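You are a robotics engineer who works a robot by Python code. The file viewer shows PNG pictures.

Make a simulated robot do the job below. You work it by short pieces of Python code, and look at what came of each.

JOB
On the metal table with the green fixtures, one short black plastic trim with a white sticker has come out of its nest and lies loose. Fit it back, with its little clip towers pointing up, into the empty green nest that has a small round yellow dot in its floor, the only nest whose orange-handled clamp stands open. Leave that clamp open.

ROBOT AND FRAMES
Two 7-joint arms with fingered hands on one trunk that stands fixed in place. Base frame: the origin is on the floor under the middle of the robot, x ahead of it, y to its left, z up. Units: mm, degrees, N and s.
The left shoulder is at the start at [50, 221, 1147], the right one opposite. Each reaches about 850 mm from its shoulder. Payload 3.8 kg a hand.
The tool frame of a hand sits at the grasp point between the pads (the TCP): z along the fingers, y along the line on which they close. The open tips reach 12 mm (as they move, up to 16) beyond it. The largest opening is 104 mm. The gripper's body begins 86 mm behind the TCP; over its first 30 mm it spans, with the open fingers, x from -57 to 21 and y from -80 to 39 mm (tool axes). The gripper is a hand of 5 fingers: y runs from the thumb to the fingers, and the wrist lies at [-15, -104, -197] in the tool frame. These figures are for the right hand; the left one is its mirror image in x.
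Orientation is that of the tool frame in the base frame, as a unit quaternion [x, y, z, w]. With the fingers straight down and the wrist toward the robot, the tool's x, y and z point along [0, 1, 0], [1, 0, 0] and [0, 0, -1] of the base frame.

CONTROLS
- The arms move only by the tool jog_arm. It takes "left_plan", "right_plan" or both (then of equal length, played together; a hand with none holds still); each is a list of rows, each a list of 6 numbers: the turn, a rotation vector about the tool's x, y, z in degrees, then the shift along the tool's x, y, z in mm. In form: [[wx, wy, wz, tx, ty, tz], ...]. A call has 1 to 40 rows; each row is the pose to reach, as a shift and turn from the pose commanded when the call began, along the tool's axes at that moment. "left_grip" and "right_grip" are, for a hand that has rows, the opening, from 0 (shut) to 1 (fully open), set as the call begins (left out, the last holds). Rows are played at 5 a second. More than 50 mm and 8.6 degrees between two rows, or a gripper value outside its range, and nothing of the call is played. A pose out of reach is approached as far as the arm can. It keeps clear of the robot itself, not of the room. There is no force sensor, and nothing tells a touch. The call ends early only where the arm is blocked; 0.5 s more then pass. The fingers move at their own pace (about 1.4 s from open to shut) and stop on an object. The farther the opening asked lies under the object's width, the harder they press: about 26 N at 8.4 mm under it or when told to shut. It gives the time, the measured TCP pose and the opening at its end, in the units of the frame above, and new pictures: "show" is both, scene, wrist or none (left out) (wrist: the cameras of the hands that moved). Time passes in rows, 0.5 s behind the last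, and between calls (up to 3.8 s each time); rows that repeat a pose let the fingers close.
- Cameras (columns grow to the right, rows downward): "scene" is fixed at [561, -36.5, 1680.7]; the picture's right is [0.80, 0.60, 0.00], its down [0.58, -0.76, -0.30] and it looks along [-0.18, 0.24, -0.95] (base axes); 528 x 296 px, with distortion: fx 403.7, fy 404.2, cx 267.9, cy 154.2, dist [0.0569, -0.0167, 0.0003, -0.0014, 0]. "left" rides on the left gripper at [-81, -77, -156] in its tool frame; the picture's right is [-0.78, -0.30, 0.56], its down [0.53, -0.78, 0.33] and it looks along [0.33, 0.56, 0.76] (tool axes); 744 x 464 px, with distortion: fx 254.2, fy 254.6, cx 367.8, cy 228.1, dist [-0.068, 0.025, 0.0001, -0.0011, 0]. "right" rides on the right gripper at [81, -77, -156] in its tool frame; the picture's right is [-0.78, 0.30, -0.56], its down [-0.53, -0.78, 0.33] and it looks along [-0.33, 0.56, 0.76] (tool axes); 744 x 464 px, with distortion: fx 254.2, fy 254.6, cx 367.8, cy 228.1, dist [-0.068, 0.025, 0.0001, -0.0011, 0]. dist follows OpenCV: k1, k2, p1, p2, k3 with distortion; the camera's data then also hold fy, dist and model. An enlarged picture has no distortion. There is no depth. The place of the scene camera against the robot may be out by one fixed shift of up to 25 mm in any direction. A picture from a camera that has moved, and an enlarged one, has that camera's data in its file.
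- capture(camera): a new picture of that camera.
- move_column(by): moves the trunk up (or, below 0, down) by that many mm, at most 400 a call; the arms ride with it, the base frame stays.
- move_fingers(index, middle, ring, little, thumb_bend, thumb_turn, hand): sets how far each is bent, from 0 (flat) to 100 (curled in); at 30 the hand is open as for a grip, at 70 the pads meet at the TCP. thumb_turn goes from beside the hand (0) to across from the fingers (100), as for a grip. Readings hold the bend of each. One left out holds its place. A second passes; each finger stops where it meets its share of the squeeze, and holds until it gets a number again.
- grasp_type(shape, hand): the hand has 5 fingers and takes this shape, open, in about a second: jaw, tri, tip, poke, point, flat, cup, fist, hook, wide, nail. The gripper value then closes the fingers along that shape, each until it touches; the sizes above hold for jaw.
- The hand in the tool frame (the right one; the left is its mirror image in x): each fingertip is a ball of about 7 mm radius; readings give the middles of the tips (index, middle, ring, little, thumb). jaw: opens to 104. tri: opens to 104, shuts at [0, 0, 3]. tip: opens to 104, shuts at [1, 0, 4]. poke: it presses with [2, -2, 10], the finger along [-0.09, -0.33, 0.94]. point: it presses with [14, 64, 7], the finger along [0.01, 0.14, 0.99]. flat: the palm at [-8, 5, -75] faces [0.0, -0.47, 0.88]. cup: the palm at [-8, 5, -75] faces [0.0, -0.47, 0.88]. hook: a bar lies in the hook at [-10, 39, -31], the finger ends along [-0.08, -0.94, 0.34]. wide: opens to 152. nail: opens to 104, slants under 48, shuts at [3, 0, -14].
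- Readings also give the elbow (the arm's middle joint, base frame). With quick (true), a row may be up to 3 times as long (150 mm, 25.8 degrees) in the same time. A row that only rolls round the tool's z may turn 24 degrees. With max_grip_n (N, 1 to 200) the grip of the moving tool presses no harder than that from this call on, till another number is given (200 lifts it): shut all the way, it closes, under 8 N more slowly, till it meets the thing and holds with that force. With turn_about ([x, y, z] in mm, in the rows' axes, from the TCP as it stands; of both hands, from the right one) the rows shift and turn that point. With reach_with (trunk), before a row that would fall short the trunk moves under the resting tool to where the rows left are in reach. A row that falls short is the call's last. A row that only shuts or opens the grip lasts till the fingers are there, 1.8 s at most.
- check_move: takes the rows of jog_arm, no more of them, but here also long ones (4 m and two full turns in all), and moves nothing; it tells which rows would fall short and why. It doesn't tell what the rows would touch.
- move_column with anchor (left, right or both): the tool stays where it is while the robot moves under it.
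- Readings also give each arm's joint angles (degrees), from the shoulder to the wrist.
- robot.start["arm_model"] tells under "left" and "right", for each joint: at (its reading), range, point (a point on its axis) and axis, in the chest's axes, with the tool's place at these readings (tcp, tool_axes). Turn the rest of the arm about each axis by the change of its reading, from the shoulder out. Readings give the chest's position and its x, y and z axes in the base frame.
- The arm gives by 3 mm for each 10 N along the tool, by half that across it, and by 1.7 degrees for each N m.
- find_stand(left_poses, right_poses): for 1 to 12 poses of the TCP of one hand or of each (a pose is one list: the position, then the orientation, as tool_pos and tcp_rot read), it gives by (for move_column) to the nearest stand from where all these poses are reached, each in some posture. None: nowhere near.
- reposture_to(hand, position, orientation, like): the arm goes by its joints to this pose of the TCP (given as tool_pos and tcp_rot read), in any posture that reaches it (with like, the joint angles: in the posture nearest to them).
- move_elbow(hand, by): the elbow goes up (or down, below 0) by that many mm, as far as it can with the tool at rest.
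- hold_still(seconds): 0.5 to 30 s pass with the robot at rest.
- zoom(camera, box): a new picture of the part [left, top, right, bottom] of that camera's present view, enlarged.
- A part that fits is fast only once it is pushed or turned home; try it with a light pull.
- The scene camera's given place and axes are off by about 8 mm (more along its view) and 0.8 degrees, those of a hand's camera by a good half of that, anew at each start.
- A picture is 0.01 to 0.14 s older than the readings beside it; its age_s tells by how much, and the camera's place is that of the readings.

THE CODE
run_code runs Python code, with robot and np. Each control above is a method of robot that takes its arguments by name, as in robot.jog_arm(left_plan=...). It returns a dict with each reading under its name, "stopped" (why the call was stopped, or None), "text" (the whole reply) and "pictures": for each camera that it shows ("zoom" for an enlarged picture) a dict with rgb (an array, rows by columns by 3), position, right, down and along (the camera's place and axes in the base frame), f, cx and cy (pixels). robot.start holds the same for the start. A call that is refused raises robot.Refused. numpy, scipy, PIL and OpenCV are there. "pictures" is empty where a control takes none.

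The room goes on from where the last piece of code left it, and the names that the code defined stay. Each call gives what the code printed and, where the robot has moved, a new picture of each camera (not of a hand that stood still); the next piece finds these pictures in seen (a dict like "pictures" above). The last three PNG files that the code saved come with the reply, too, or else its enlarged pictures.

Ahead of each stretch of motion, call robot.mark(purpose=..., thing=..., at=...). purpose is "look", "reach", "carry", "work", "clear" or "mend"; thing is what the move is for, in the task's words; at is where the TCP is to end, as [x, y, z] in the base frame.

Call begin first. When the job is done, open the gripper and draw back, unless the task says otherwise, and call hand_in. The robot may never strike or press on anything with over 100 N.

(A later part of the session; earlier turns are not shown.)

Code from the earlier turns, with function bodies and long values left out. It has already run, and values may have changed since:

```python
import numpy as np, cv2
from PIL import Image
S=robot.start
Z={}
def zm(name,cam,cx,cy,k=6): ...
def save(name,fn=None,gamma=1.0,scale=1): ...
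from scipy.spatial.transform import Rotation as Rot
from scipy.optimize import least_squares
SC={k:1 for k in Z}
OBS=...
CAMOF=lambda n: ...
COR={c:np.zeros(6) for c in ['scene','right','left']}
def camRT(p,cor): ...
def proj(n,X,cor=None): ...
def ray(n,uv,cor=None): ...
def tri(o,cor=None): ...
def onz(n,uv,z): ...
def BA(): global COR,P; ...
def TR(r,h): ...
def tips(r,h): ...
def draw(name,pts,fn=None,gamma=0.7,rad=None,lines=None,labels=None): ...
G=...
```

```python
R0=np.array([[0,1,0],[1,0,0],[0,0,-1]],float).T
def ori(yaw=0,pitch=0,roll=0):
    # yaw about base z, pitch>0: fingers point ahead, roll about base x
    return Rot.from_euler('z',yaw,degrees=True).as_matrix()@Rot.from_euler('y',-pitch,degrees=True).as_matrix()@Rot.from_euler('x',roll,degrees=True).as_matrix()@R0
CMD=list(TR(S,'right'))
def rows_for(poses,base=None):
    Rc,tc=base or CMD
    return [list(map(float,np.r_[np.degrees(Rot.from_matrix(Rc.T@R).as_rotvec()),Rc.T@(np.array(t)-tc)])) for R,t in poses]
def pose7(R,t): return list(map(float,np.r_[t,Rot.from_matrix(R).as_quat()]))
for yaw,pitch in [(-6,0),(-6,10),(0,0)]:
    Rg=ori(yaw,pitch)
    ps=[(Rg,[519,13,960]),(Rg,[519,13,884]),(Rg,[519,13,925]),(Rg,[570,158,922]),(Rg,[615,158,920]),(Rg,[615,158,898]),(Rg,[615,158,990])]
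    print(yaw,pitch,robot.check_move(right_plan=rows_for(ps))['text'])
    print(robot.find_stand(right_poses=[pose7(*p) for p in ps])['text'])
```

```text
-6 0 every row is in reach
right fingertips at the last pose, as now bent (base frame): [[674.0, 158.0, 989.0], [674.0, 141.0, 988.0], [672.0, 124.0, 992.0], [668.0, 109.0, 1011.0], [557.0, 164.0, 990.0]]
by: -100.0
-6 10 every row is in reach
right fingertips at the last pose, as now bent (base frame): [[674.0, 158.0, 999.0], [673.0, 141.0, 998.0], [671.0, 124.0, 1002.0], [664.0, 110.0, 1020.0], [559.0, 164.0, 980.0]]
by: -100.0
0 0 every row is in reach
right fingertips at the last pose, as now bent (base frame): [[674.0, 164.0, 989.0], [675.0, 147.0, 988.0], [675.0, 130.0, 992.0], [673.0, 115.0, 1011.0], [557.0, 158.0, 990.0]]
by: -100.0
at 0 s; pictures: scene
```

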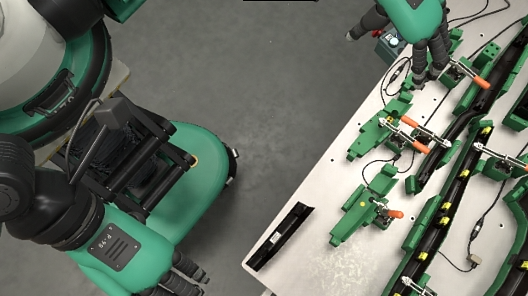

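```python
AM=S['arm_model']['right']
def fk(q,am=AM):
    R=np.eye(3);t=np.zeros(3); pts=[]
    for i in range(7):
        a=np.array(am['axis'][i]);a=a/np.linalg.norm(a);p=np.array(am['point'][i])
        pts.append(R@p+t)
        Ri=Rot.from_rotvec(a*np.radians(q[i]-am['at'][i])).as_matrix()
        t=R@(p-Ri@p)+t; R=R@Ri
    return R@np.array(am['tool_axes']).T, R@np.array(am['tcp'])+t, np.array(pts)
CA=np.array(S['chest axes']).T; CP=np.array(S['chest position'])
R_,t_,pts=fk(AM['at']); print(CA@t_+CP, (CA@pts.T).T+CP)
lo,hi=np.array(AM['range']).T
def ik(R,t,q0,dz=0):
    def f(q):
        Rq,tq,_=fk(q)
        return np.r_[CA@tq+CP+[0,0,dz]-t,200*Rot.from_matrix((CA@Rq).T@R).as_rotvec(),0.01*(q-q0)]
    s=least_squares(f,np.clip(q0,lo+.1,hi-.1),bounds=(lo,hi)); return s.x,np.linalg.norm(s.fun[:6])
for dz in [0,-50,-100]:
  for yaw,pitch in [(-6,0),(-6,10)]:
    q=np.array(AM['at']); print('dz',dz,yaw,pitch)
    for t in [[519,13,960],[519,13,884],[615,158,920],[615,158,898],[615,158,990]]:
        q,e=ik(ori(yaw,pitch),np.array(t),q,dz); print('  ',t,q,round(e,1),CA@fk(q)[2][3]+CP+[0,0,dz])
```

```text
[ 425.2  -69.2 1134.1] [[  50.6 -152.6 1146.8]
 [  50.6 -221.6 1146.8]
 [ 123.4 -270.4 1145.3]
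 [ 306.8 -364.4 1158.8]
 [ 330.3 -277.1 1219.9]
 [ 320.8  -84.3 1331.4]
 [ 353.8  -84.2 1287.5]]
dz 0 -6 0
   [519, 13, 960] [ 85.2  21.5 -75.1 103.8  43.2 -97.4  79. ] 0.0 [ 327.4 -302.  1091. ]
   [519, 13, 884] [ 79.   22.3 -80.8 102.5  36.3 -90.7  82. ] 0.0 [ 318.  -305.5 1059.3]
   [615, 158, 920] [ 88.2 -15.4 -78.4  46.2  39.1 -78.8  68.5] 0.0 [ 321.5 -116.2 1105.7]
   [615, 158, 898] [ 86.3 -15.6 -79.6  45.2  38.1 -76.8  69.3] 0.0 [ 319.3 -114.9 1096. ]
   [615, 158, 990] [ 94.8 -16.1 -74.2  45.8  42.3 -83.9  65.1] 0.0 [ 323.4 -113.5 1139.3]
dz 0 -6 10
   [519, 13, 960] [ 85.2  23.  -79.5 110.   33.1 -97.   84.2] 0.0 [ 324.9 -308.8 1089.4]
   [519, 13, 884] [ 79.2  23.4 -85.9 107.8  25.4 -90.9  88.3] 0.0 [ 315.9 -310.5 1058.1]
   [615, 158, 920] [ 86.2 -11.4 -82.4  57.3  29.3 -79.5  77.3] 0.0 [ 325.9 -135.3 1092.9]
   [615, 158, 898] [ 84.4 -11.7 -83.8  56.2  28.1 -77.6  78.4] 0.0 [ 323.4 -133.8 1083.4]
   [615, 158, 990] [ 92.4 -11.6 -77.8  58.2  33.  -84.4  73.2] 0.0 [ 330.1 -134.5 1125. ]
dz -50 -6 0
   [519, 13, 960] [  89.8   20.3  -71.6  102.7   47.8 -101.2   77.1] 0.0 [ 332.6 -296.7 1065.1]
   [519, 13, 884] [ 83.4  22.  -77.4 103.7  41.2 -95.   80.3] 0.0 [ 324.6 -304.2 1031.4]
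   [615, 158, 920] [ 93.3 -15.5 -76.3  46.4  42.4 -82.4  66.5] 0.0 [ 323.9 -115.7 1081. ]
   [615, 158, 898] [ 91.2 -15.3 -77.6  46.6  41.4 -80.8  67.6] 0.0 [ 323.5 -116.7 1070.4]
   [615, 158, 990] [100.6 -17.7 -72.   42.2  45.6 -86.3  62.1] 0.0 [ 319.6 -106.  1117.7]
dz -50 -6 10
   [519, 13, 960] [  89.8   22.1  -75.6  109.6   38.4 -100.5   81.7] 0.0 [ 330.1 -304.8 1063.4]
   [519, 13, 884] [ 83.6  23.3 -82.2 109.7  30.8 -94.8  85.9] 0.0 [ 322.4 -310.4 1030.5]
   [615, 158, 920] [ 91.2 -11.3 -80.1  58.3  33.1 -82.8  74.9] 0.0 [ 329.9 -136.  1068.2]
   [615, 158, 898] [ 89.3 -11.2 -81.6  58.1  31.9 -81.3  76.2] 0.0 [ 328.8 -136.3 1058.1]
   [615, 158, 990] [ 97.7 -12.6 -75.4  56.4  36.7 -86.8  70.4] 0.0 [ 329.5 -130.1 1102.5]
dz -100 -6 0
   [519, 13, 960] [  94.7   18.7  -68.4  100.2   52.  -104.7   74.8] 0.0 [ 336.2 -289.2 1040.7]
   [519, 13, 884] [ 87.9  21.1 -73.9 103.5  45.9 -98.9  78.4] 0.0 [ 330.2 -300.4 1004.7]
   [615, 158, 920] [ 98.8 -16.7 -74.1  44.   45.6 -85.1  63.8] 0.0 [ 322.  -110.3 1058.3]
   [615, 158, 898] [ 96.5 -16.  -75.4  45.4  44.6 -83.9  65.2] 0.0 [ 323.5 -113.5 1046.8]
   [615, 158, 990] [107.2 -20.9 -69.9  34.8  48.8 -87.5  57.9] 0.0 [ 308.6  -91.4 1098.3]
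dz -100 -6 10
   [519, 13, 960] [  94.6   20.7  -71.9  107.7   43.3 -103.5   79.1] 0.0 [ 333.7 -298.7 1038.7]
   [519, 13, 884] [ 88.1  22.7 -78.3 110.   36.2 -98.4  83.5] 0.0 [ 327.9 -307.8 1003.9]
   [615, 158, 920] [ 96.5 -11.9 -77.7  57.4  36.8 -85.5  72.2] 0.0 [ 330.5 -133.1 1045. ]
   [615, 158, 898] [ 94.4 -11.5 -79.2  58.   35.7 -84.2  73.7] 0.0 [ 330.8 -135.  1034.3]
   [615, 158, 990] [103.5 -14.3 -73.1  52.3  40.3 -88.4  67. ] 0.0 [ 324.6 -122.  1081.3]
at 0 s; pictures: none, as the robot has not moved
```

```python
from scipy.spatial.transform import Slerp
def smooth(n):
    s=np.arange(1,n+1)/n; return s*s*(3-2*s)
def bez(ctrl,s):
    c=[np.array(x,float) for x in ctrl]
    while len(c)>1: c=[(1-s)*a+s*b for a,b in zip(c[:-1],c[1:])]
    return c[0]
def path(Rt,ctrl,n):
    sl=Slerp([0,1],Rot.from_matrix([CMD[0],Rt]))
    return [(sl(s).as_matrix(),bez([CMD[1]]+list(ctrl),s)) for s in smooth(n)]
LOG=[]
def go(poses,**kw):
    global CMD,last
    r=robot.jog_arm(right_plan=rows_for(poses),**kw); last=r; LOG.append(r)
    if r['stopped']: print('STOPPED',r['stopped']); CMD=list(TR(r,'right'))
    else: CMD=[poses[-1][0],np.array(poses[-1][1],float)]
    R,t=TR(r,'right')
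    print('t',r['time'],'pos',t,'cmd',CMD[1],'rot err',np.round(np.degrees(Rot.from_matrix(R@CMD[0].T).as_rotvec()),2).tolist(),'open',r['right_opening'])
    print('tips tool',r['right_fingertips'],r['right_bend']); print('tips base',tips(r,'right').round(1).tolist()); print('joints',r['right_joint angles'],'chest',r['chest position'],'left',r['left_tool_pos'])
    return r
RG=ori(-6,4)
robot.mark(purpose='reach',thing='loose black trim',at=[519,13,884])
r=robot.grasp_type(shape='tri',hand='right'); print(r['text'])
r=go(path(RG,[[505,0,1030],[519,13,945]],11),right_grip=0.45)
```

```text
time: 0.9
left_tool_pos: [500.3, 325.2, 1154.8]
left_tcp_rot: [0.707, 0.707, 0.0, 0.0]
left_opening: 103.6
left_shape: jaw
left_bend: [30.0, 30.0, 30.0, 30.0, 30.0, 97.0]
left_fingertips: [[-6.0, 57.7, 2.8], [11.3, 58.8, 3.9], [28.2, 60.8, 0.0], [42.6, 57.4, -19.0], [0.1, -59.8, 1.9]]
left_joint angles: [70.1, 49.1, -13.0, 106.7, 57.1, -114.7, 23.2]
left_elbow: [236.0, 436.6, 1081.4]
right_tool_pos: [424.2, -68.7, 1133.0]
right_tcp_rot: [0.707, 0.707, -0.001, 0.0]
right_opening: 102.3
right_shape: tri
right_bend: [31.0, 30.0, 92.0, 92.0, 30.0, 97.0]
right_fingertips: [[7.2, 57.6, 2.6], [-9.5, 58.6, 3.5], [-24.7, -7.8, -49.7], [-36.5, -9.3, -55.3], [-0.5, -60.1, 1.8]]
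right_joint angles: [96.9, 33.9, -54.1, 121.8, 67.9, -115.2, 72.9]
right_elbow: [305.7, -366.0, 1156.2]
trunk travel left (down, up): [-225.0, 231.0]
chest position: [11.3, -0.4, 1152.2]
chest axes: [[0.99, 0.0, -0.141], [0.0, 1.0, -0.0001], [0.141, 0.0001, 0.99]]
t 3.6 pos [520.7  13.4 946. ] cmd [519.  13. 945.] rot err [-0.11, 0.11, 0.16] open 47.2
tips tool [[9.1, 31.1, 4.4], [-9.2, 30.6, 3.7], [-24.4, -6.4, -55.4], [-36.0, -7.0, -61.2], [-0.6, -30.6, 1.5]] [52.0, 52.0, 95.0, 96.0, 50.0, 100.0]
tips base [[552.8, 19.3, 943.7], [550.4, 1.1, 944.4], [508.1, -9.7, 1000.9], [506.0, -21.1, 1006.7], [490.4, 15.9, 942.4]]
joints [91.5, 23.4, -85.0, 106.2, 43.9, -91.8, 86.0] chest [11.0, 0.0, 1150.5] left [500.6, 325.3, 1154.4]
at 4 s; pictures: scene, right
```

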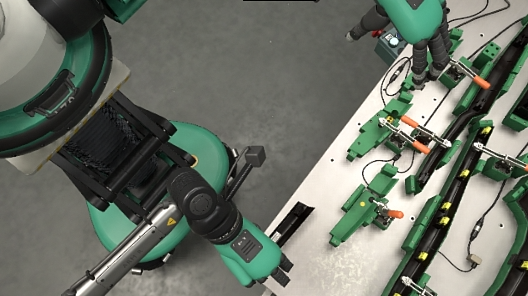

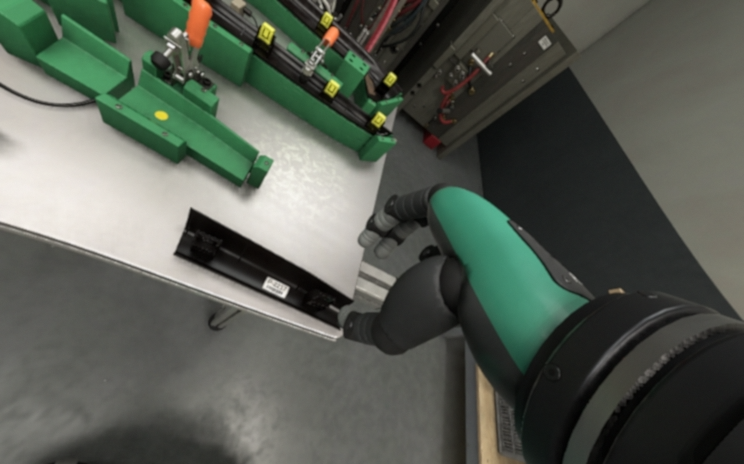

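```python
S1=last
zm('r6','right',300,298); zm('r7','right',222,248); zm('r8','right',185,125,k=3.6)
SC.update(r6=1.5,r7=1.5,r8=1.5)
print(Z['r6']['position'],seen['right']['position'])
ks=[k for k in P]
draw('r6',[P[k] for k in ks],gamma=0.45); draw('r7',[P[k] for k in ks],gamma=0.45); draw('r8',[P[k] for k in ks],gamma=0.7)
```

```text
[ 442.7  102.2 1096.7] [ 442.7  102.2 1096.7]
at 4 s; pictures: r6.png, r7.png, r8.png
```

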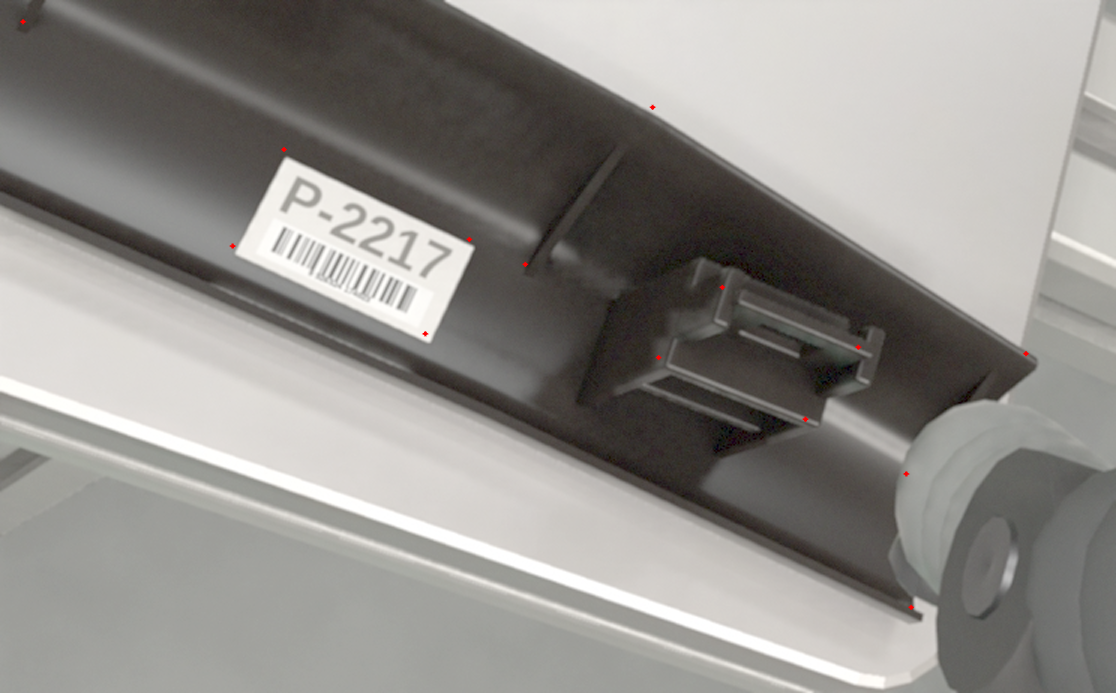

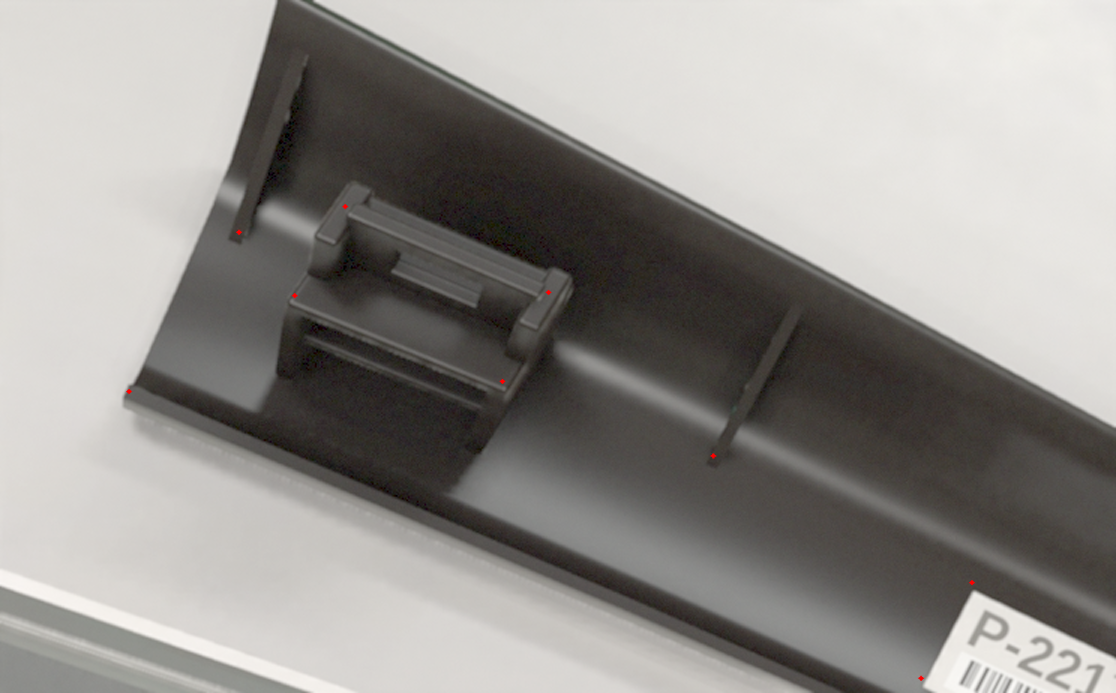

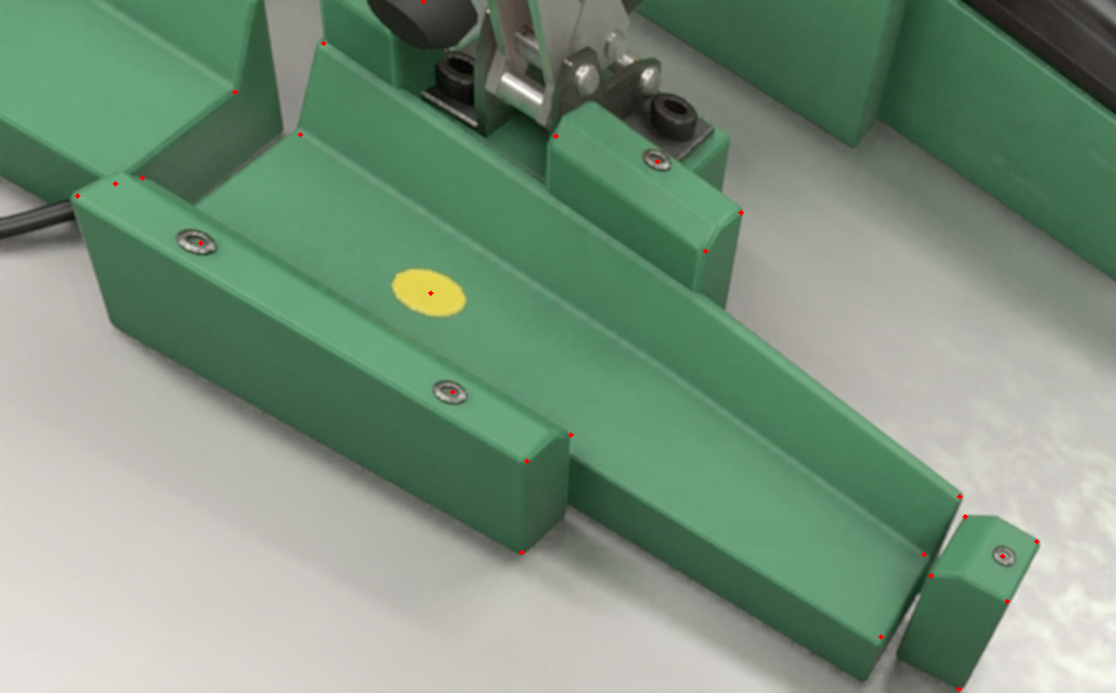

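```python
OBS['K1']['r6']=(286,156); OBS['K2']['r6']=(475,245); OBS['K3']['r6']=(430,343); OBS['K4']['r6']=(235,254)
OBS['T3']['r6']=(1037,360); OBS['T4']['r6']=(921,618); OBS['T2']['r7']=(126,398)
OBS['dot']['r8']=(428,292); OBS['sA']['r8']=(196,241); OBS['sB']['r8']=(449,392); OBS['sD']['r8']=(656,159); OBS['sE']['r8']=(1003,555)
BA()
for k,o in OBS.items(): print(k,P[k],tri(o)[1])
zm('r9','right',372,275,k=3.5); SC['r9']=1.5
zm('s9','scene',272,268); SC['s9']=2
draw('r9',tips(S1,'right')[[0,1,4]],rad=7,gamma=0.6); draw('s9',tips(S1,'right')[[0,1,4]],rad=7,gamma=0.6)
zm('r10','right',175,55,k=4.5); SC['r10']=1.5; draw('r10',[P[k] for k in ['pad','nut','barrel','handle','sC','sD']])
```

```text
{'scene': [2.32, -21.9, 20.52, -0.44, -0.07, -0.11], 'right': [1.7, 0.19, -2.42, -0.05, -0.18, -0.25], 'left': [0.31, 0.17, 5.34, 0.06, -0.09, 0.69]} 0.4909396697323675
dot [611.2 208.  876.1] [0.  0.1 0.1 0.1 0. ]
sA [589.1 224.4 888.5] [0.1 0.  0.1 0. ]
sB [587.2 190.7 888.3] [0.1 0.1 0.1 0.1 0.1]
sC [641.8 230.5 904. ] [0.1 0.2 0.1 0.1]
sD [638.3 189.1 903.8] [0.1 0.  0.  0. ]
sE [608.9 112.8 895.5] [0.  0.2 0.1 0.1 0.1]
sF [615.2 297.4 897.6] [0. 0. 0.]
K1 [519.8  63.8 864. ] [0.1 0.1 0.  0.1 0.1 0.1]
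K2 [518.3  41.8 864.1] [0.1 0.1 0.2 0.  0.  0.1]
K3 [507.2  42.6 863.9] [0.1 0.2 0.  0.1 0.1 0.1]
K4 [508.6  64.5 863.9] [0.1 0.1 0.1 0.1 0.1 0.1]
T1 [541.6 144.5 881.3] [0.2 0.2 0.1]
T2 [507.1 137.9 865. ] [0.2 0.2 0.1 0.1]
T3 [524.3 -19.8 881.4] [0.3 0.4 0.2 0.2]
T4 [497.  -20.4 866.8] [0.2 0.1 0.1 0. ]
sG [658.1 303.  897.1] [0.  0.1 0.1]
sH [668.4 288.4 897.1] [0.1 0.2 0.1]
h1 [512.  250.2 861.8] [0.1 0.1]
h2 [706.6 247.8 860.9] [0.3 0.3]
Traceback (most recent call last):
  File "code13", line 10, in <module>
    zm('r10','right',175,55,k=4.5); SC['r10']=1.5; draw('r10',[P[k] for k in ['pad','nut','barrel','handle','sC','sD']])
                                                               ~^^^
KeyError: 'pad'
at 4 s; pictures: r9.png, s9.png
```

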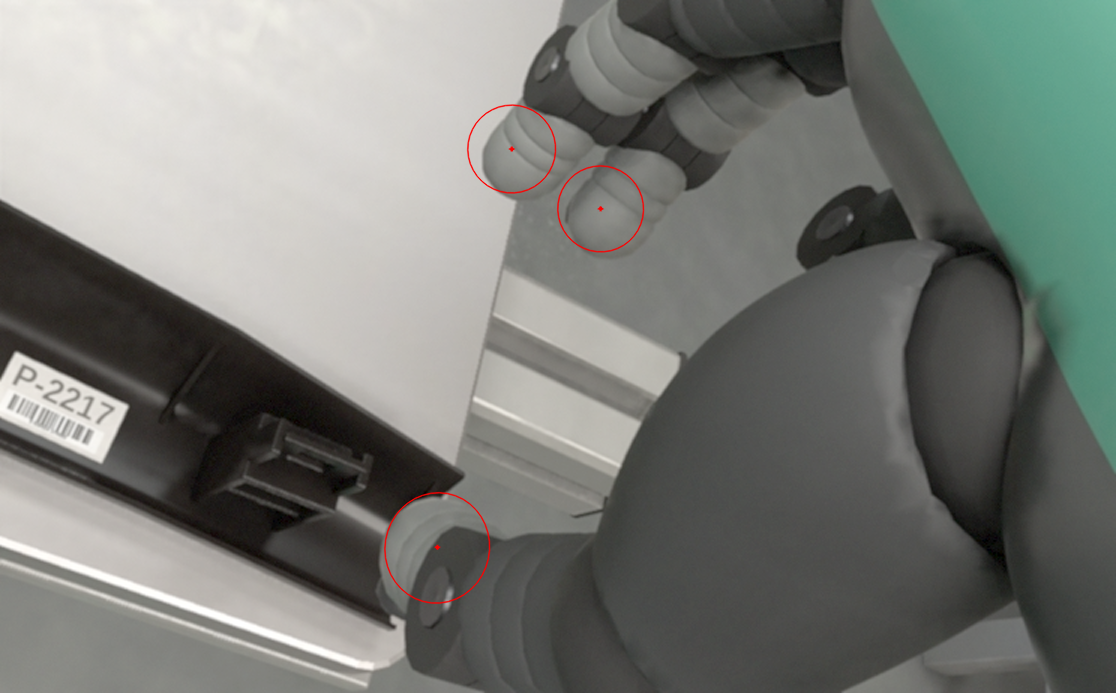

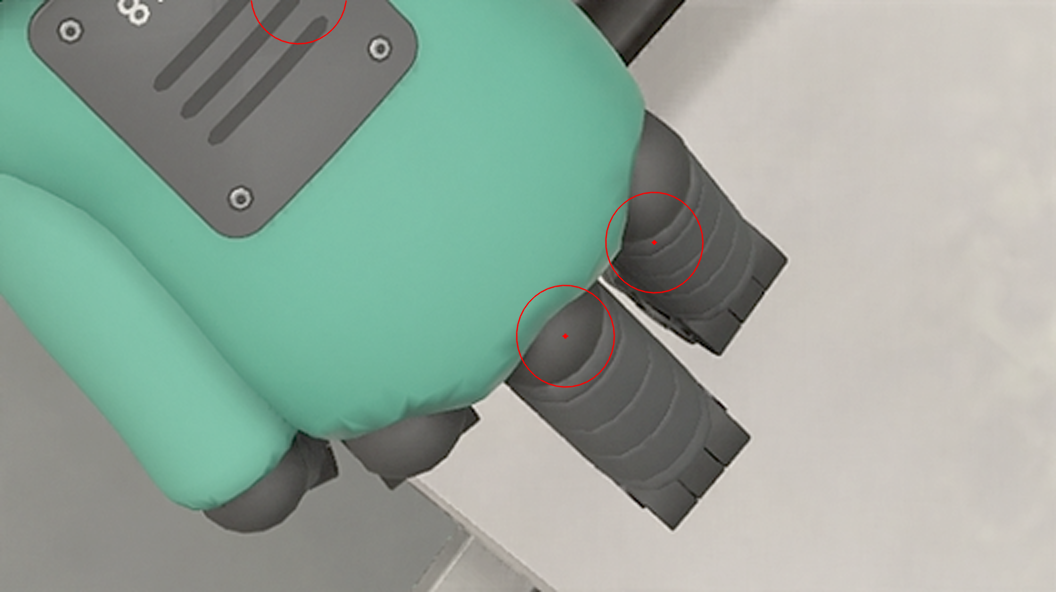

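```python
def reG():
    for k,o in G.items(): P[k]=tri(o)[0]
reG()
T1_=tips(S1,'right')
Z['lfull']=robot.capture(camera='left')['pictures']['left']
print(proj('lfull',T1_))
c=proj('lfull',T1_[[0,4]]).mean(0)
zm('l6','left',c[0],c[1],k=4); SC['l6']=1.5
draw('l6',T1_[[0,1,4]],rad=7,gamma=0.6)
zm('r11','right',378,240); SC['r11']=1.5; draw('r11',T1_[[0,1,4]],rad=7,gamma=0.8)
draw('r10',[P[k] for k in ['pad','nut','barrel','handle','sC','sD']])
```

```text
[[670.5 134.6]
 [695.1 123.5]
 [845.5  82.4]
 [909.5  55.8]
 [747.2 167.7]]
at 4 s; pictures: l6.png, r11.png, r10.png
```

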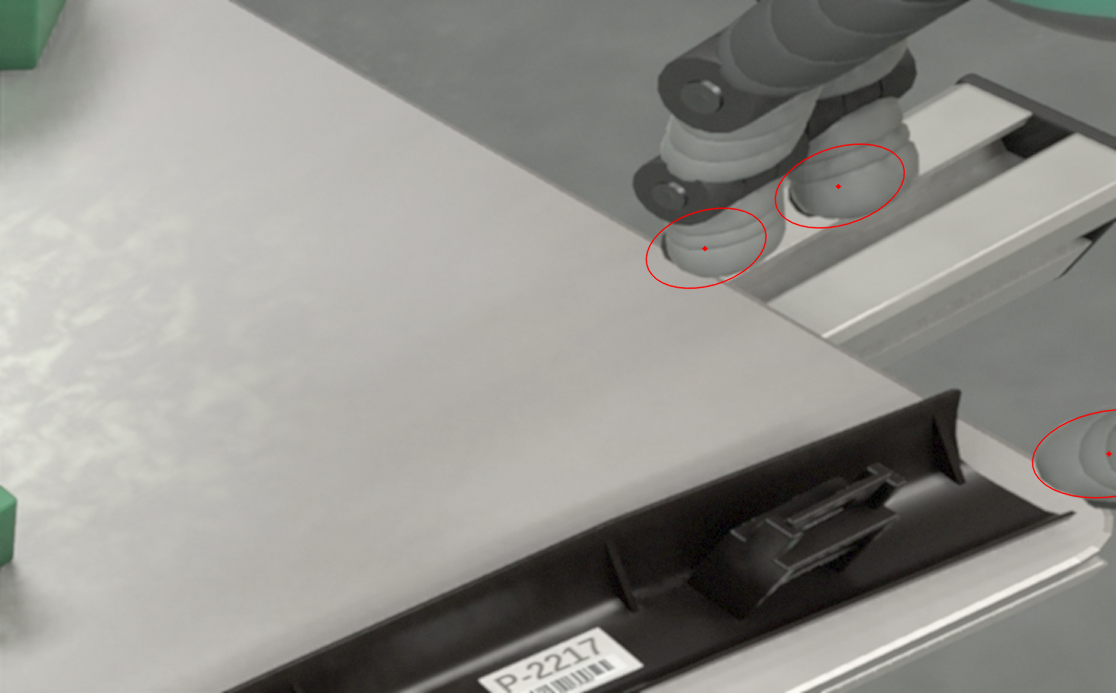

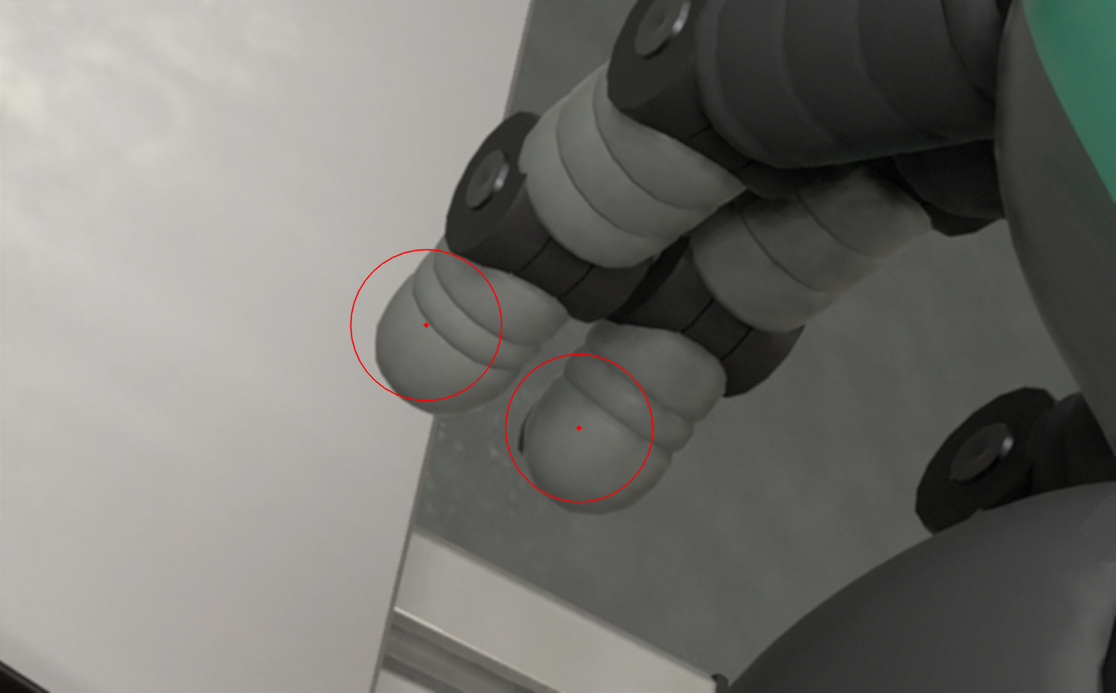

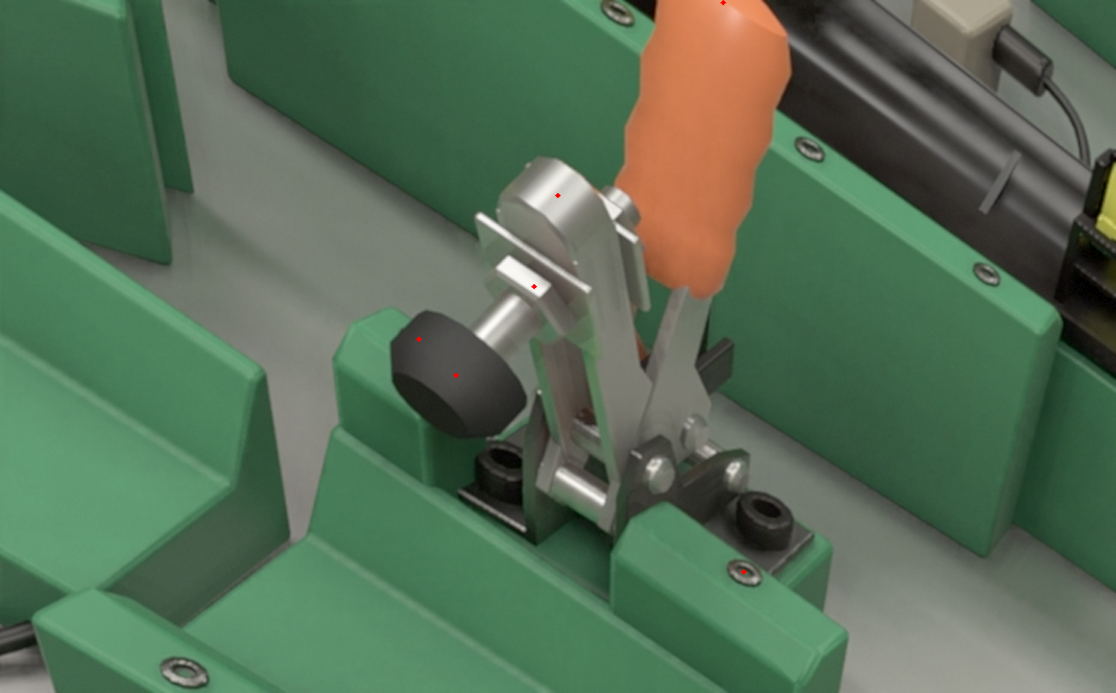

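```python
FIX=[(T1_[0],dict(r11=(447,342),l6=(720,240))),(T1_[1],dict(r11=(598,440),l6=(851,179))),(T1_[4],dict(r9=(437,553))),
     (tips(S,'left')[4],dict(s7=(252,170))),(tips(S,'left')[0],dict(s7=(728,507))),(tips(S,'right')[0],dict(r5=(558,117))),(tips(S,'right')[4],dict(r5=(420,585)))]
for X,o in FIX:
    if len(o)>1: print(X,tri(o))
def BA():
    global COR,P
    names=list(OBS); X0=np.array([tri(OBS[k])[0] for k in names])
    def f(x):
        cor={c:x[6*i:6*i+6] for i,c in enumerate(['scene','right','left'])}
        X=x[18:].reshape(-1,3); r=[]
        for k,Xk in zip(names,X):
            for n,uv in OBS[k].items(): r+=list((proj(n,Xk,cor)-uv)/SC.get(n,1)/1.0)
        for Xk,o in FIX:
            for n,uv in o.items():
                t,d=ray(n,uv,cor); v=Xk-t; r+=list((v-d*(v@d))/0.8)
        r+=list(cor['scene']/[14,14,16,.5,.5,.5])+list(cor['right']/[2.5,2.5,3,.3,.3,.3])+list(cor['left']/[2.5,2.5,3,.3,.3,.3])
        return np.array(r)
    s=least_squares(f,np.r_[COR['scene'],COR['right'],COR['left'],X0.ravel()],loss='soft_l1')
    COR={c:s.x[6*i:6*i+6] for i,c in enumerate(['scene','right','left'])}
    P=dict(zip(names,s.x[18:].reshape(-1,3))); reG()
    print({c:np.round(v,2).tolist() for c,v in COR.items()},np.sqrt(np.mean(s.fun**2)))
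G['tw2_deck_near_hi']['r6']=(667,365); G['tw2_deck_near_lo']['r6']=(820,425); G['kink']['r6']=(650,113)
G['tw1_deck_near_hi']['r7']=(290,303); G['tw1_deck_near_lo']['r7']=(510,392)
G['tw2_foot_near_hi']=dict(r6=(582,402),l5=(540,408)); G['tw2_foot_near_lo']=dict(r6=(718,455),l5=(690,337),r3=(812,590))
G['pad']['r10']=(458,374)
G['pivot']=dict(r10=(657,473),r4=(708,196),s6=(818,200))
G['D_in_lo']['r8']=(703,250);G['A_in_lo']['r8']=(570,436)
G['b1_near_lo']['r8']=(868,655)
BA()
for X,o in FIX:
    if len(o)>1: print(X,tri(o))
for k in P: print(k,P[k],tri({**OBS,**G}[k])[1])
```

```text
[552.8  19.3 943.7] (array([553.2,  15.9, 942.3]), array([0.1, 0.1]))
[550.4   1.1 944.4] (array([550.7,  -1.6, 943.6]), array([0.2, 0.2]))
{'scene': [4.04, -23.78, 20.65, -0.51, -0.11, -0.12], 'right': [0.43, -0.77, -2.85, -0.01, -0.14, -0.26], 'left': [-0.87, 0.96, 5.94, 0.08, -0.12, 0.66]} 0.4593121251744495
[552.8  19.3 943.7] (array([553.6,  17.5, 942.4]), array([0.1, 0.1]))
[550.4   1.1 944.4] (array([551.1,  -0. , 943.7]), array([0.2, 0.2]))
dot [611.7 209.6 876.1] [0.  0.1 0.1 0.1 0. ]
sA [589.5 226.  888.4] [0.1 0.  0.  0. ]
sB [587.6 192.2 888.3] [0.1 0.1 0.1 0.1 0.1]
sC [642.3 232.1 904. ] [0.1 0.2 0.1 0.1]
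sD [638.7 190.7 903.8] [0. 0. 0. 0.]
sE [609.4 114.4 895.5] [0.  0.2 0.1 0.1 0.1]
sF [615.7 299.  897.6] [0. 0. 0.]
K1 [520.3  65.3 864. ] [0.1 0.1 0.  0.1 0.1 0.1]
K2 [518.8  43.3 864.1] [0.1 0.1 0.2 0.  0.  0.2]
K3 [507.7  44.1 863.9] [0.1 0.2 0.  0.1 0.1 0. ]
K4 [509.1  66.  863.9] [0.1 0.1 0.1 0.1 0.1 0.1]
T1 [542.  146.  881.2] [0.2 0.2 0.1]
T2 [507.6 139.4 865. ] [0.2 0.2 0.1 0.1]
T3 [524.9 -18.3 881.4] [0.3 0.4 0.2 0.2]
T4 [497.5 -19.  866.8] [0.3 0.1 0.2 0. ]
sG [658.5 304.6 897.1] [0.  0.1 0.1]
sH [668.9 290.  897.1] [0.1 0.2 0.1]
h1 [512.5 251.7 861.7] [0.1 0.1]
h2 [707.1 249.4 860.9] [0.3 0.3]
b1_near_lo [592.2 125.4 876. ] [1.4 0.3 2.8 2.5]
b1_crease_lo [614.9 127.1 877.2] [0.5 0.6 0.3]
b1_top_lo [622.9 126.5 887.9] [0.5 0.3 0.3]
b1_crease_hi [627.6 238.1 875.3] [0.2 0.7 0.5]
b1_top_hi [635.5 238.6 888.7] [0.5 0.2 0.3]
b2_near_lo [599.9 244.9 876.6] [1.  1.1 1.1]
b2_crease_lo [628.3 247.6 875.4] [0.2 0.6 0.4]
b2_top_lo [637.2 248.  888.8] [0.2 0.2 0.1]
b2_top_hi [640.4 290.8 888.2] [0.3 0.3 0.2]
b2_crease_hi [631.  288.4 876. ] [0.2 0.2 0.1]
b2_near_hi [602.7 283.4 874.5] [0.6 1.  0.4]
E_cham_far [616.9 123.5 890.8] [0.2 0.2]
E_cham_near [600.9 122.8 890.7] [0.3 0.3 0. ]
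E_back_far [617.8 110.8 894.2] [0.5 0.1 0.6]
E_back_near [602.4 109.9 893.5] [0.3 0.3]
E_foot_near [601.6 110.  861.8] [0. 0.]
F_cham_near [606.6 289.6 886. ] [1. 1.]
F_cham_far [629.9 291.6 892.2] [1.3 0.6 0.9]
F_back_far [624.3 298.8 905.9] [3.1 2.3 3. ]
A_in_lo [594.2 178.7 884.2] [0.2 0.4 0.4 0.2]
A_in_hi [597.3 238.5 884.8] [1.3 0.5 0.9]
A_out_lo [583.4 179.3 887.7] [0.2 0.3 0.3]
A_out_hi [587.1 239.1 887.5] [0.1 0.2 0.1]
A_foot_lo [583.6 179.7 861.8] [0.2 0.1 0.1]
D_in_lo [631.  178.4 899.5] [0.6 0.7 0.7 0.2]
D_in_hi [633.1 203.2 901.7] [0.1 0.9 0.9]
D_out_lo [641.  177.9 902.1] [0.  0.2 0.2]
pad [616.2 211.7 927.9] [0.2 0.2 0.2 0.2]
handle [668.8 213.2 953.3] [0.6 0.5 0.5]
nut [629.4 211.3 933.8] [0.3 0.1 0.2]
barrel [635.  212.  942.2] [0.3 0.3 0.3]
tw1_hi [520.8 130.5 891.7] [0.1 0.3 0.3]
tw1_lo [520.7 113.5 892.2] [0.  0.2 0.1]
tw2_hi [513.2  25.6 895.8] [0.4 0.7 0.3]
tw2_lo [513.    9.2 895.4] [0.3 0.9 0.8]
tw1_deck_near_hi [515.2 130.9 882.5] [0.4 0.2 0.2 0.1]
tw1_deck_near_lo [514.9 113.1 883. ] [0.1 0.3 0.3 0.6]
tw2_deck_near_hi [507.4  26.3 886.3] [0.2 0.4 0.3 0.1]
tw2_deck_near_lo [507.2   8.4 886.1] [0.1 0.9 0.5 0.5]
kink [533.4  34.6 882.1] [0.6 0.6 0.7 0.6]
rib1 [522.6  93.9 863.6] [0.  0.1 0.1]
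rib2 [518.5  36.5 863.9] [0.  0.1 0.1]
rib0 [525.3 140.1 863.5] [0.1 0.1 0.1]
rib3 [512.2 -15.6 863.9] [0.3 0.3 0.2]
tw2_foot_near_hi [507.9  25.5 862. ] [0. 0.]
tw2_foot_near_lo [507.8   8.4 862.6] [0.2 0.2 0.4]
pivot [645.1 205.3 904.3] [0.1 0.1 0.1]
at 4 s; pictures: none, as the robot has not moved
```

```python
robot.mark(purpose='reach',thing='loose black trim',at=[519,15,884])
r=go(path(RG,[[518.3,14.5,883.3]],6))
S2=r
zm('r12','right',362,275,k=4); SC['r12']=1.5; draw('r12',tips(r,'right')[[0,1,4]],rad=7,gamma=0.5)
zm('l7','left',680,190,k=6); SC['l7']=1.5; draw('l7',tips(r,'right')[[0,1,4]],rad=7,gamma=0.5)
```

```text
t 5.2 pos [521.   16.3 886.1] cmd [518.3  14.5 883.3] rot err [0.18, -0.55, 0.08] open 48.0
tips tool [[9.3, 32.4, 4.7], [-9.1, 30.1, 2.5], [-24.4, -6.4, -55.4], [-36.0, -7.0, -61.2], [-0.6, -30.6, 1.5]] [51.0, 53.0, 95.0, 96.0, 50.0, 100.0]
tips base [[554.5, 22.2, 884.0], [550.1, 4.1, 885.9], [507.8, -7.1, 940.7], [505.5, -18.5, 946.4], [490.7, 18.8, 882.2]]
joints [87.3, 22.8, -90.8, 104.6, 37.5, -86.8, 90.2] chest [10.7, 0.7, 1152.2] left [500.0, 325.5, 1154.6]
at 5 s; pictures: scene, right, r12.png, l7.png
```

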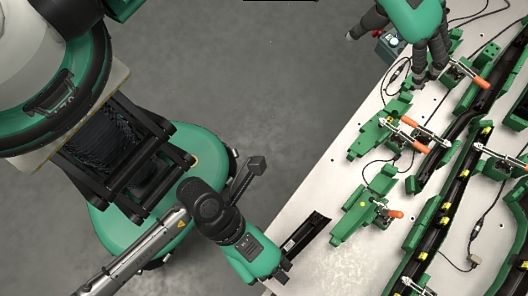

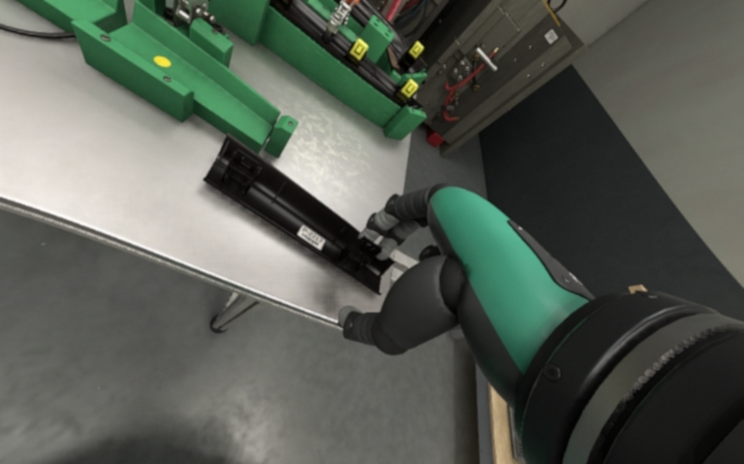

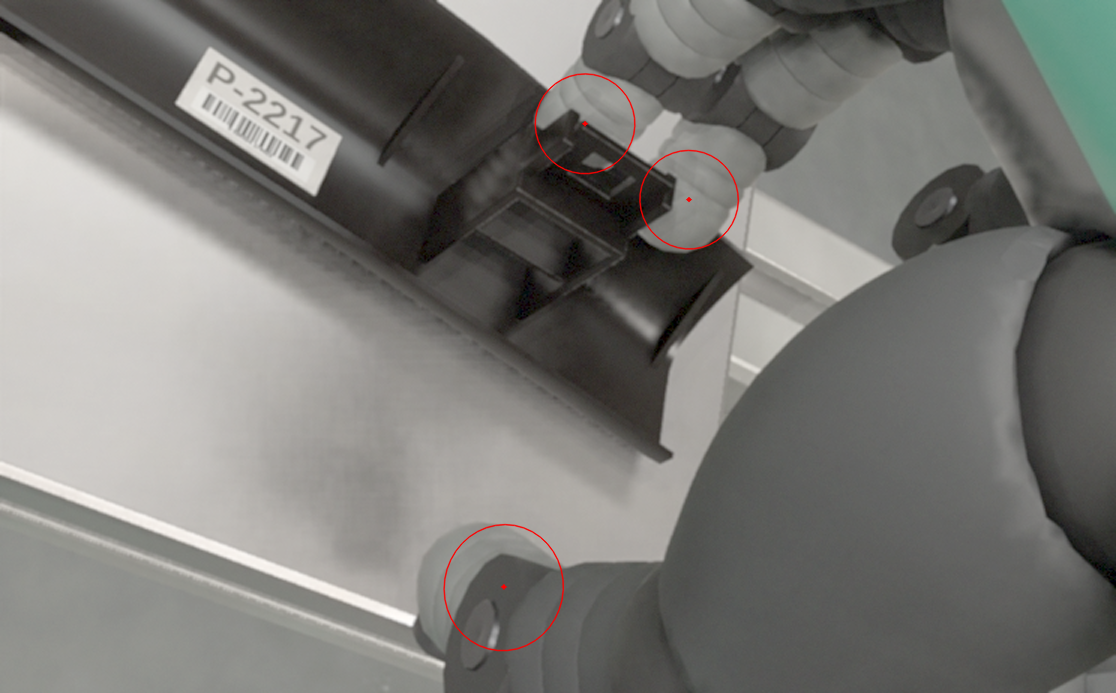

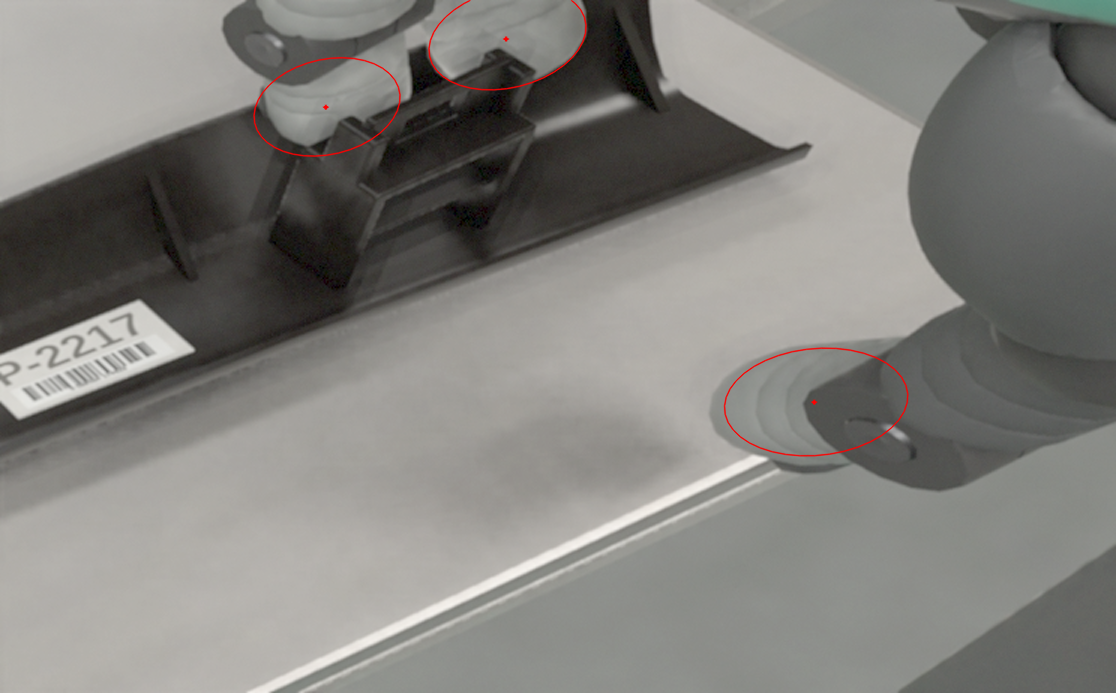

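```python
print(S2['text'])
zm('r13','right',345,250,k=5); SC['r13']=1.5; draw('r13',[],gamma=0.5)
zm('r14','right',250,180,k=5); SC['r14']=1.5; draw('r14',[],gamma=0.5)
zm('s10','scene',305,232,k=5); SC['s10']=2; draw('s10',[P[k] for k in ['T1','T2','K1','K2','K3','K4','sE']],gamma=0.5)
```

```text
time: 5.2
left_tool_pos: [500.0, 325.5, 1154.6]
left_tcp_rot: [0.707, 0.707, 0.0, 0.0]
left_opening: 103.6
left_shape: jaw
left_bend: [30.0, 30.0, 30.0, 30.0, 30.0, 97.0]
left_fingertips: [[-6.0, 57.7, 2.8], [11.3, 58.8, 3.9], [28.2, 60.8, 0.0], [42.6, 57.4, -19.0], [0.1, -59.8, 1.9]]
left_joint angles: [70.2, 49.1, -13.0, 106.6, 57.1, -114.7, 23.2]
left_elbow: [237.2, 439.1, 1078.3]
right_tool_pos: [521.0, 16.3, 886.1]
right_tcp_rot: [0.742, 0.669, 0.028, 0.028]
right_opening: 48.0
right_shape: tri
right_bend: [51.0, 53.0, 95.0, 96.0, 50.0, 100.0]
right_fingertips: [[9.3, 32.4, 4.7], [-9.1, 30.1, 2.5], [-24.4, -6.4, -55.4], [-36.0, -7.0, -61.2], [-0.6, -30.6, 1.5]]
right_joint angles: [87.3, 22.8, -90.8, 104.6, 37.5, -86.8, 90.2]
right_elbow: [328.7, -308.3, 1089.7]
right joints allow a turn about the tool's z of: [110.0, -220.0]
trunk travel left (down, up): [-225.0, 231.0]
chest position: [10.7, 0.7, 1152.2]
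chest axes: [[0.99, 0.0, -0.1411], [-0.0001, 1.0, -0.0002], [0.1411, 0.0002, 0.99]]
at 5 s; pictures: r13.png, r14.png, s10.png
```

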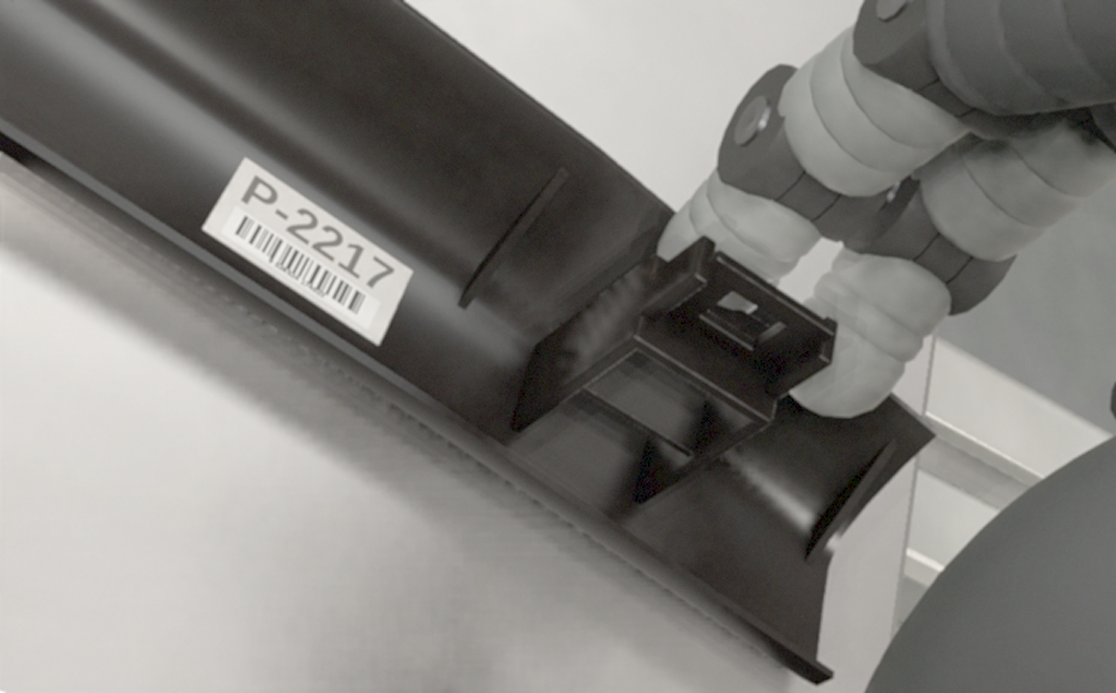

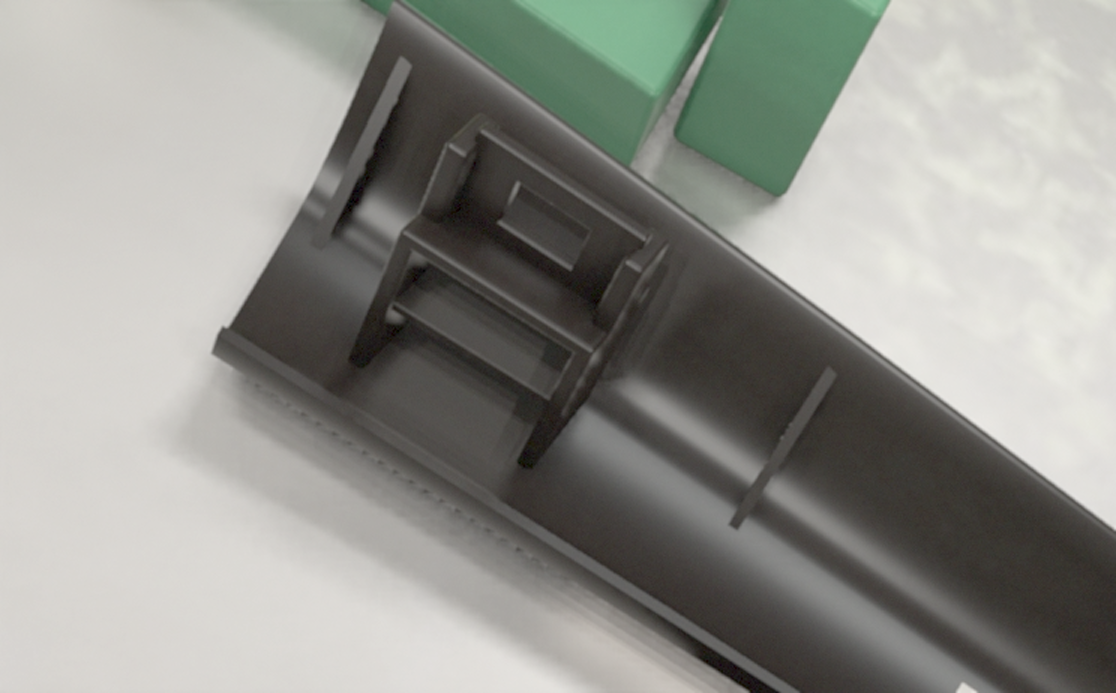

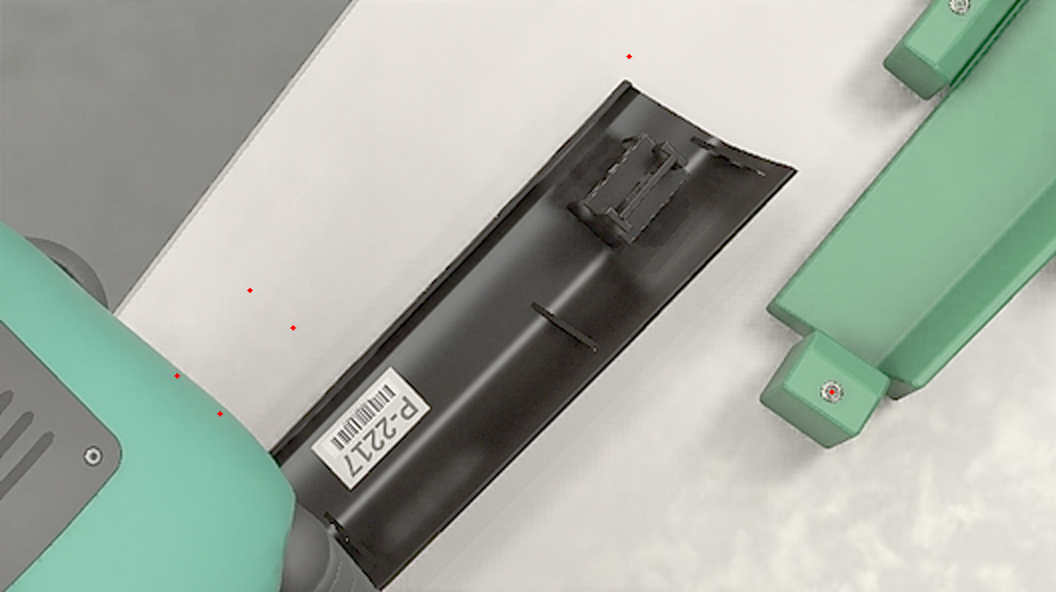

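```python
TK=['K1','K2','K3','K4','T1','T2','T3','T4','kink','rib0','rib1','rib2','rib3','tw1_hi','tw1_lo','tw2_hi','tw2_lo','tw1_deck_near_hi','tw1_deck_near_lo','tw2_deck_near_hi','tw2_deck_near_lo']
M0={k:P[k].copy() for k in TK}
C0=np.array([519.3,17.3,861.8])   # reference point: table level under the grip
def fitpose(obs,x0=None,verbose=True):
    def f(x):
        R=Rot.from_rotvec(np.radians(x[3:])).as_matrix(); r=[]
        for k,o in obs.items():
            X=R@(M0[k]-C0)+C0+x[:3]
            for n,uv in o.items():
                t,d=ray(n,uv); v=X-t; r+=list(v-d*(v@d))
        return np.array(r)
    s=least_squares(f,np.zeros(6) if x0 is None else x0,loss='soft_l1',f_scale=0.5)
    if verbose: print('shift',s.x[:3],'rot',np.round(s.x[3:],2).tolist(),'res',np.linalg.norm(s.fun.reshape(-1,3),axis=1))
    return s.x
def tp(x,X): return (np.array(X)-C0)@Rot.from_rotvec(np.radians(x[3:])).as_matrix().T+C0+x[:3]
o={'K1':dict(r13=(245,158),s10=(431,404),l7=(-10,355)),'K2':dict(r13=(413,270),s10=(351,490),l7=(140,299)),'K3':dict(r13=(380,346),s10=(311,451),l7=(195,350)),'K4':dict(r13=(202,229),s10=(391,367),l7=(19,419)),
'T1':dict(s10=(797,171),r14=(394,2)),'T2':dict(s10=(626,81),r14=(215,350)),'T3':dict(r13=(934,434)),'T4':dict(r13=(828,680),l7=(809,148))}
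del o['K1']['l7']
x1=fitpose(o)
for k in TK: print(k,tp(x1,M0[k]))
```

```text
shift [26.8  4.5 -1.8] rot [1.12, 6.6, -4.38] res [0.7 0.6 0.6 0.5 1.5 0.3 1.  1.5 0.7 0.3 1.3 0.5 1.4 0.2 1.2 0.6 0.9 1.5]
K1 [551.1  69.6 862.8]
K2 [547.9  47.7 862.8]
K3 [536.9  49.3 863.8]
K4 [540.   71.1 864. ]
T1 [580.8 147.9 878.7]
T2 [544.4 144.3 866.4]
T3 [551.1 -14.6 878.3]
T4 [522.3 -12.8 866.9]
kink [563.8  37.5 878.8]
rib0 [561.8 143.7 862.9]
rib1 [555.5  97.9 862.7]
rib2 [547.1  40.9 862.5]
rib3 [536.8 -10.6 862.5]
tw1_hi [559.8 133.8 891.3]
tw1_lo [558.4 116.9 891.5]
tw2_hi [544.7  29.7 894.6]
tw2_lo [543.1  13.4 894. ]
tw1_deck_near_hi [553.2 134.8 882.8]
tw1_deck_near_lo [551.6 117.1 883.1]
tw2_deck_near_hi [537.9  31.1 885.9]
tw2_deck_near_lo [536.2  13.2 885.4]
at 5 s; pictures: none, as the robot has not moved
```

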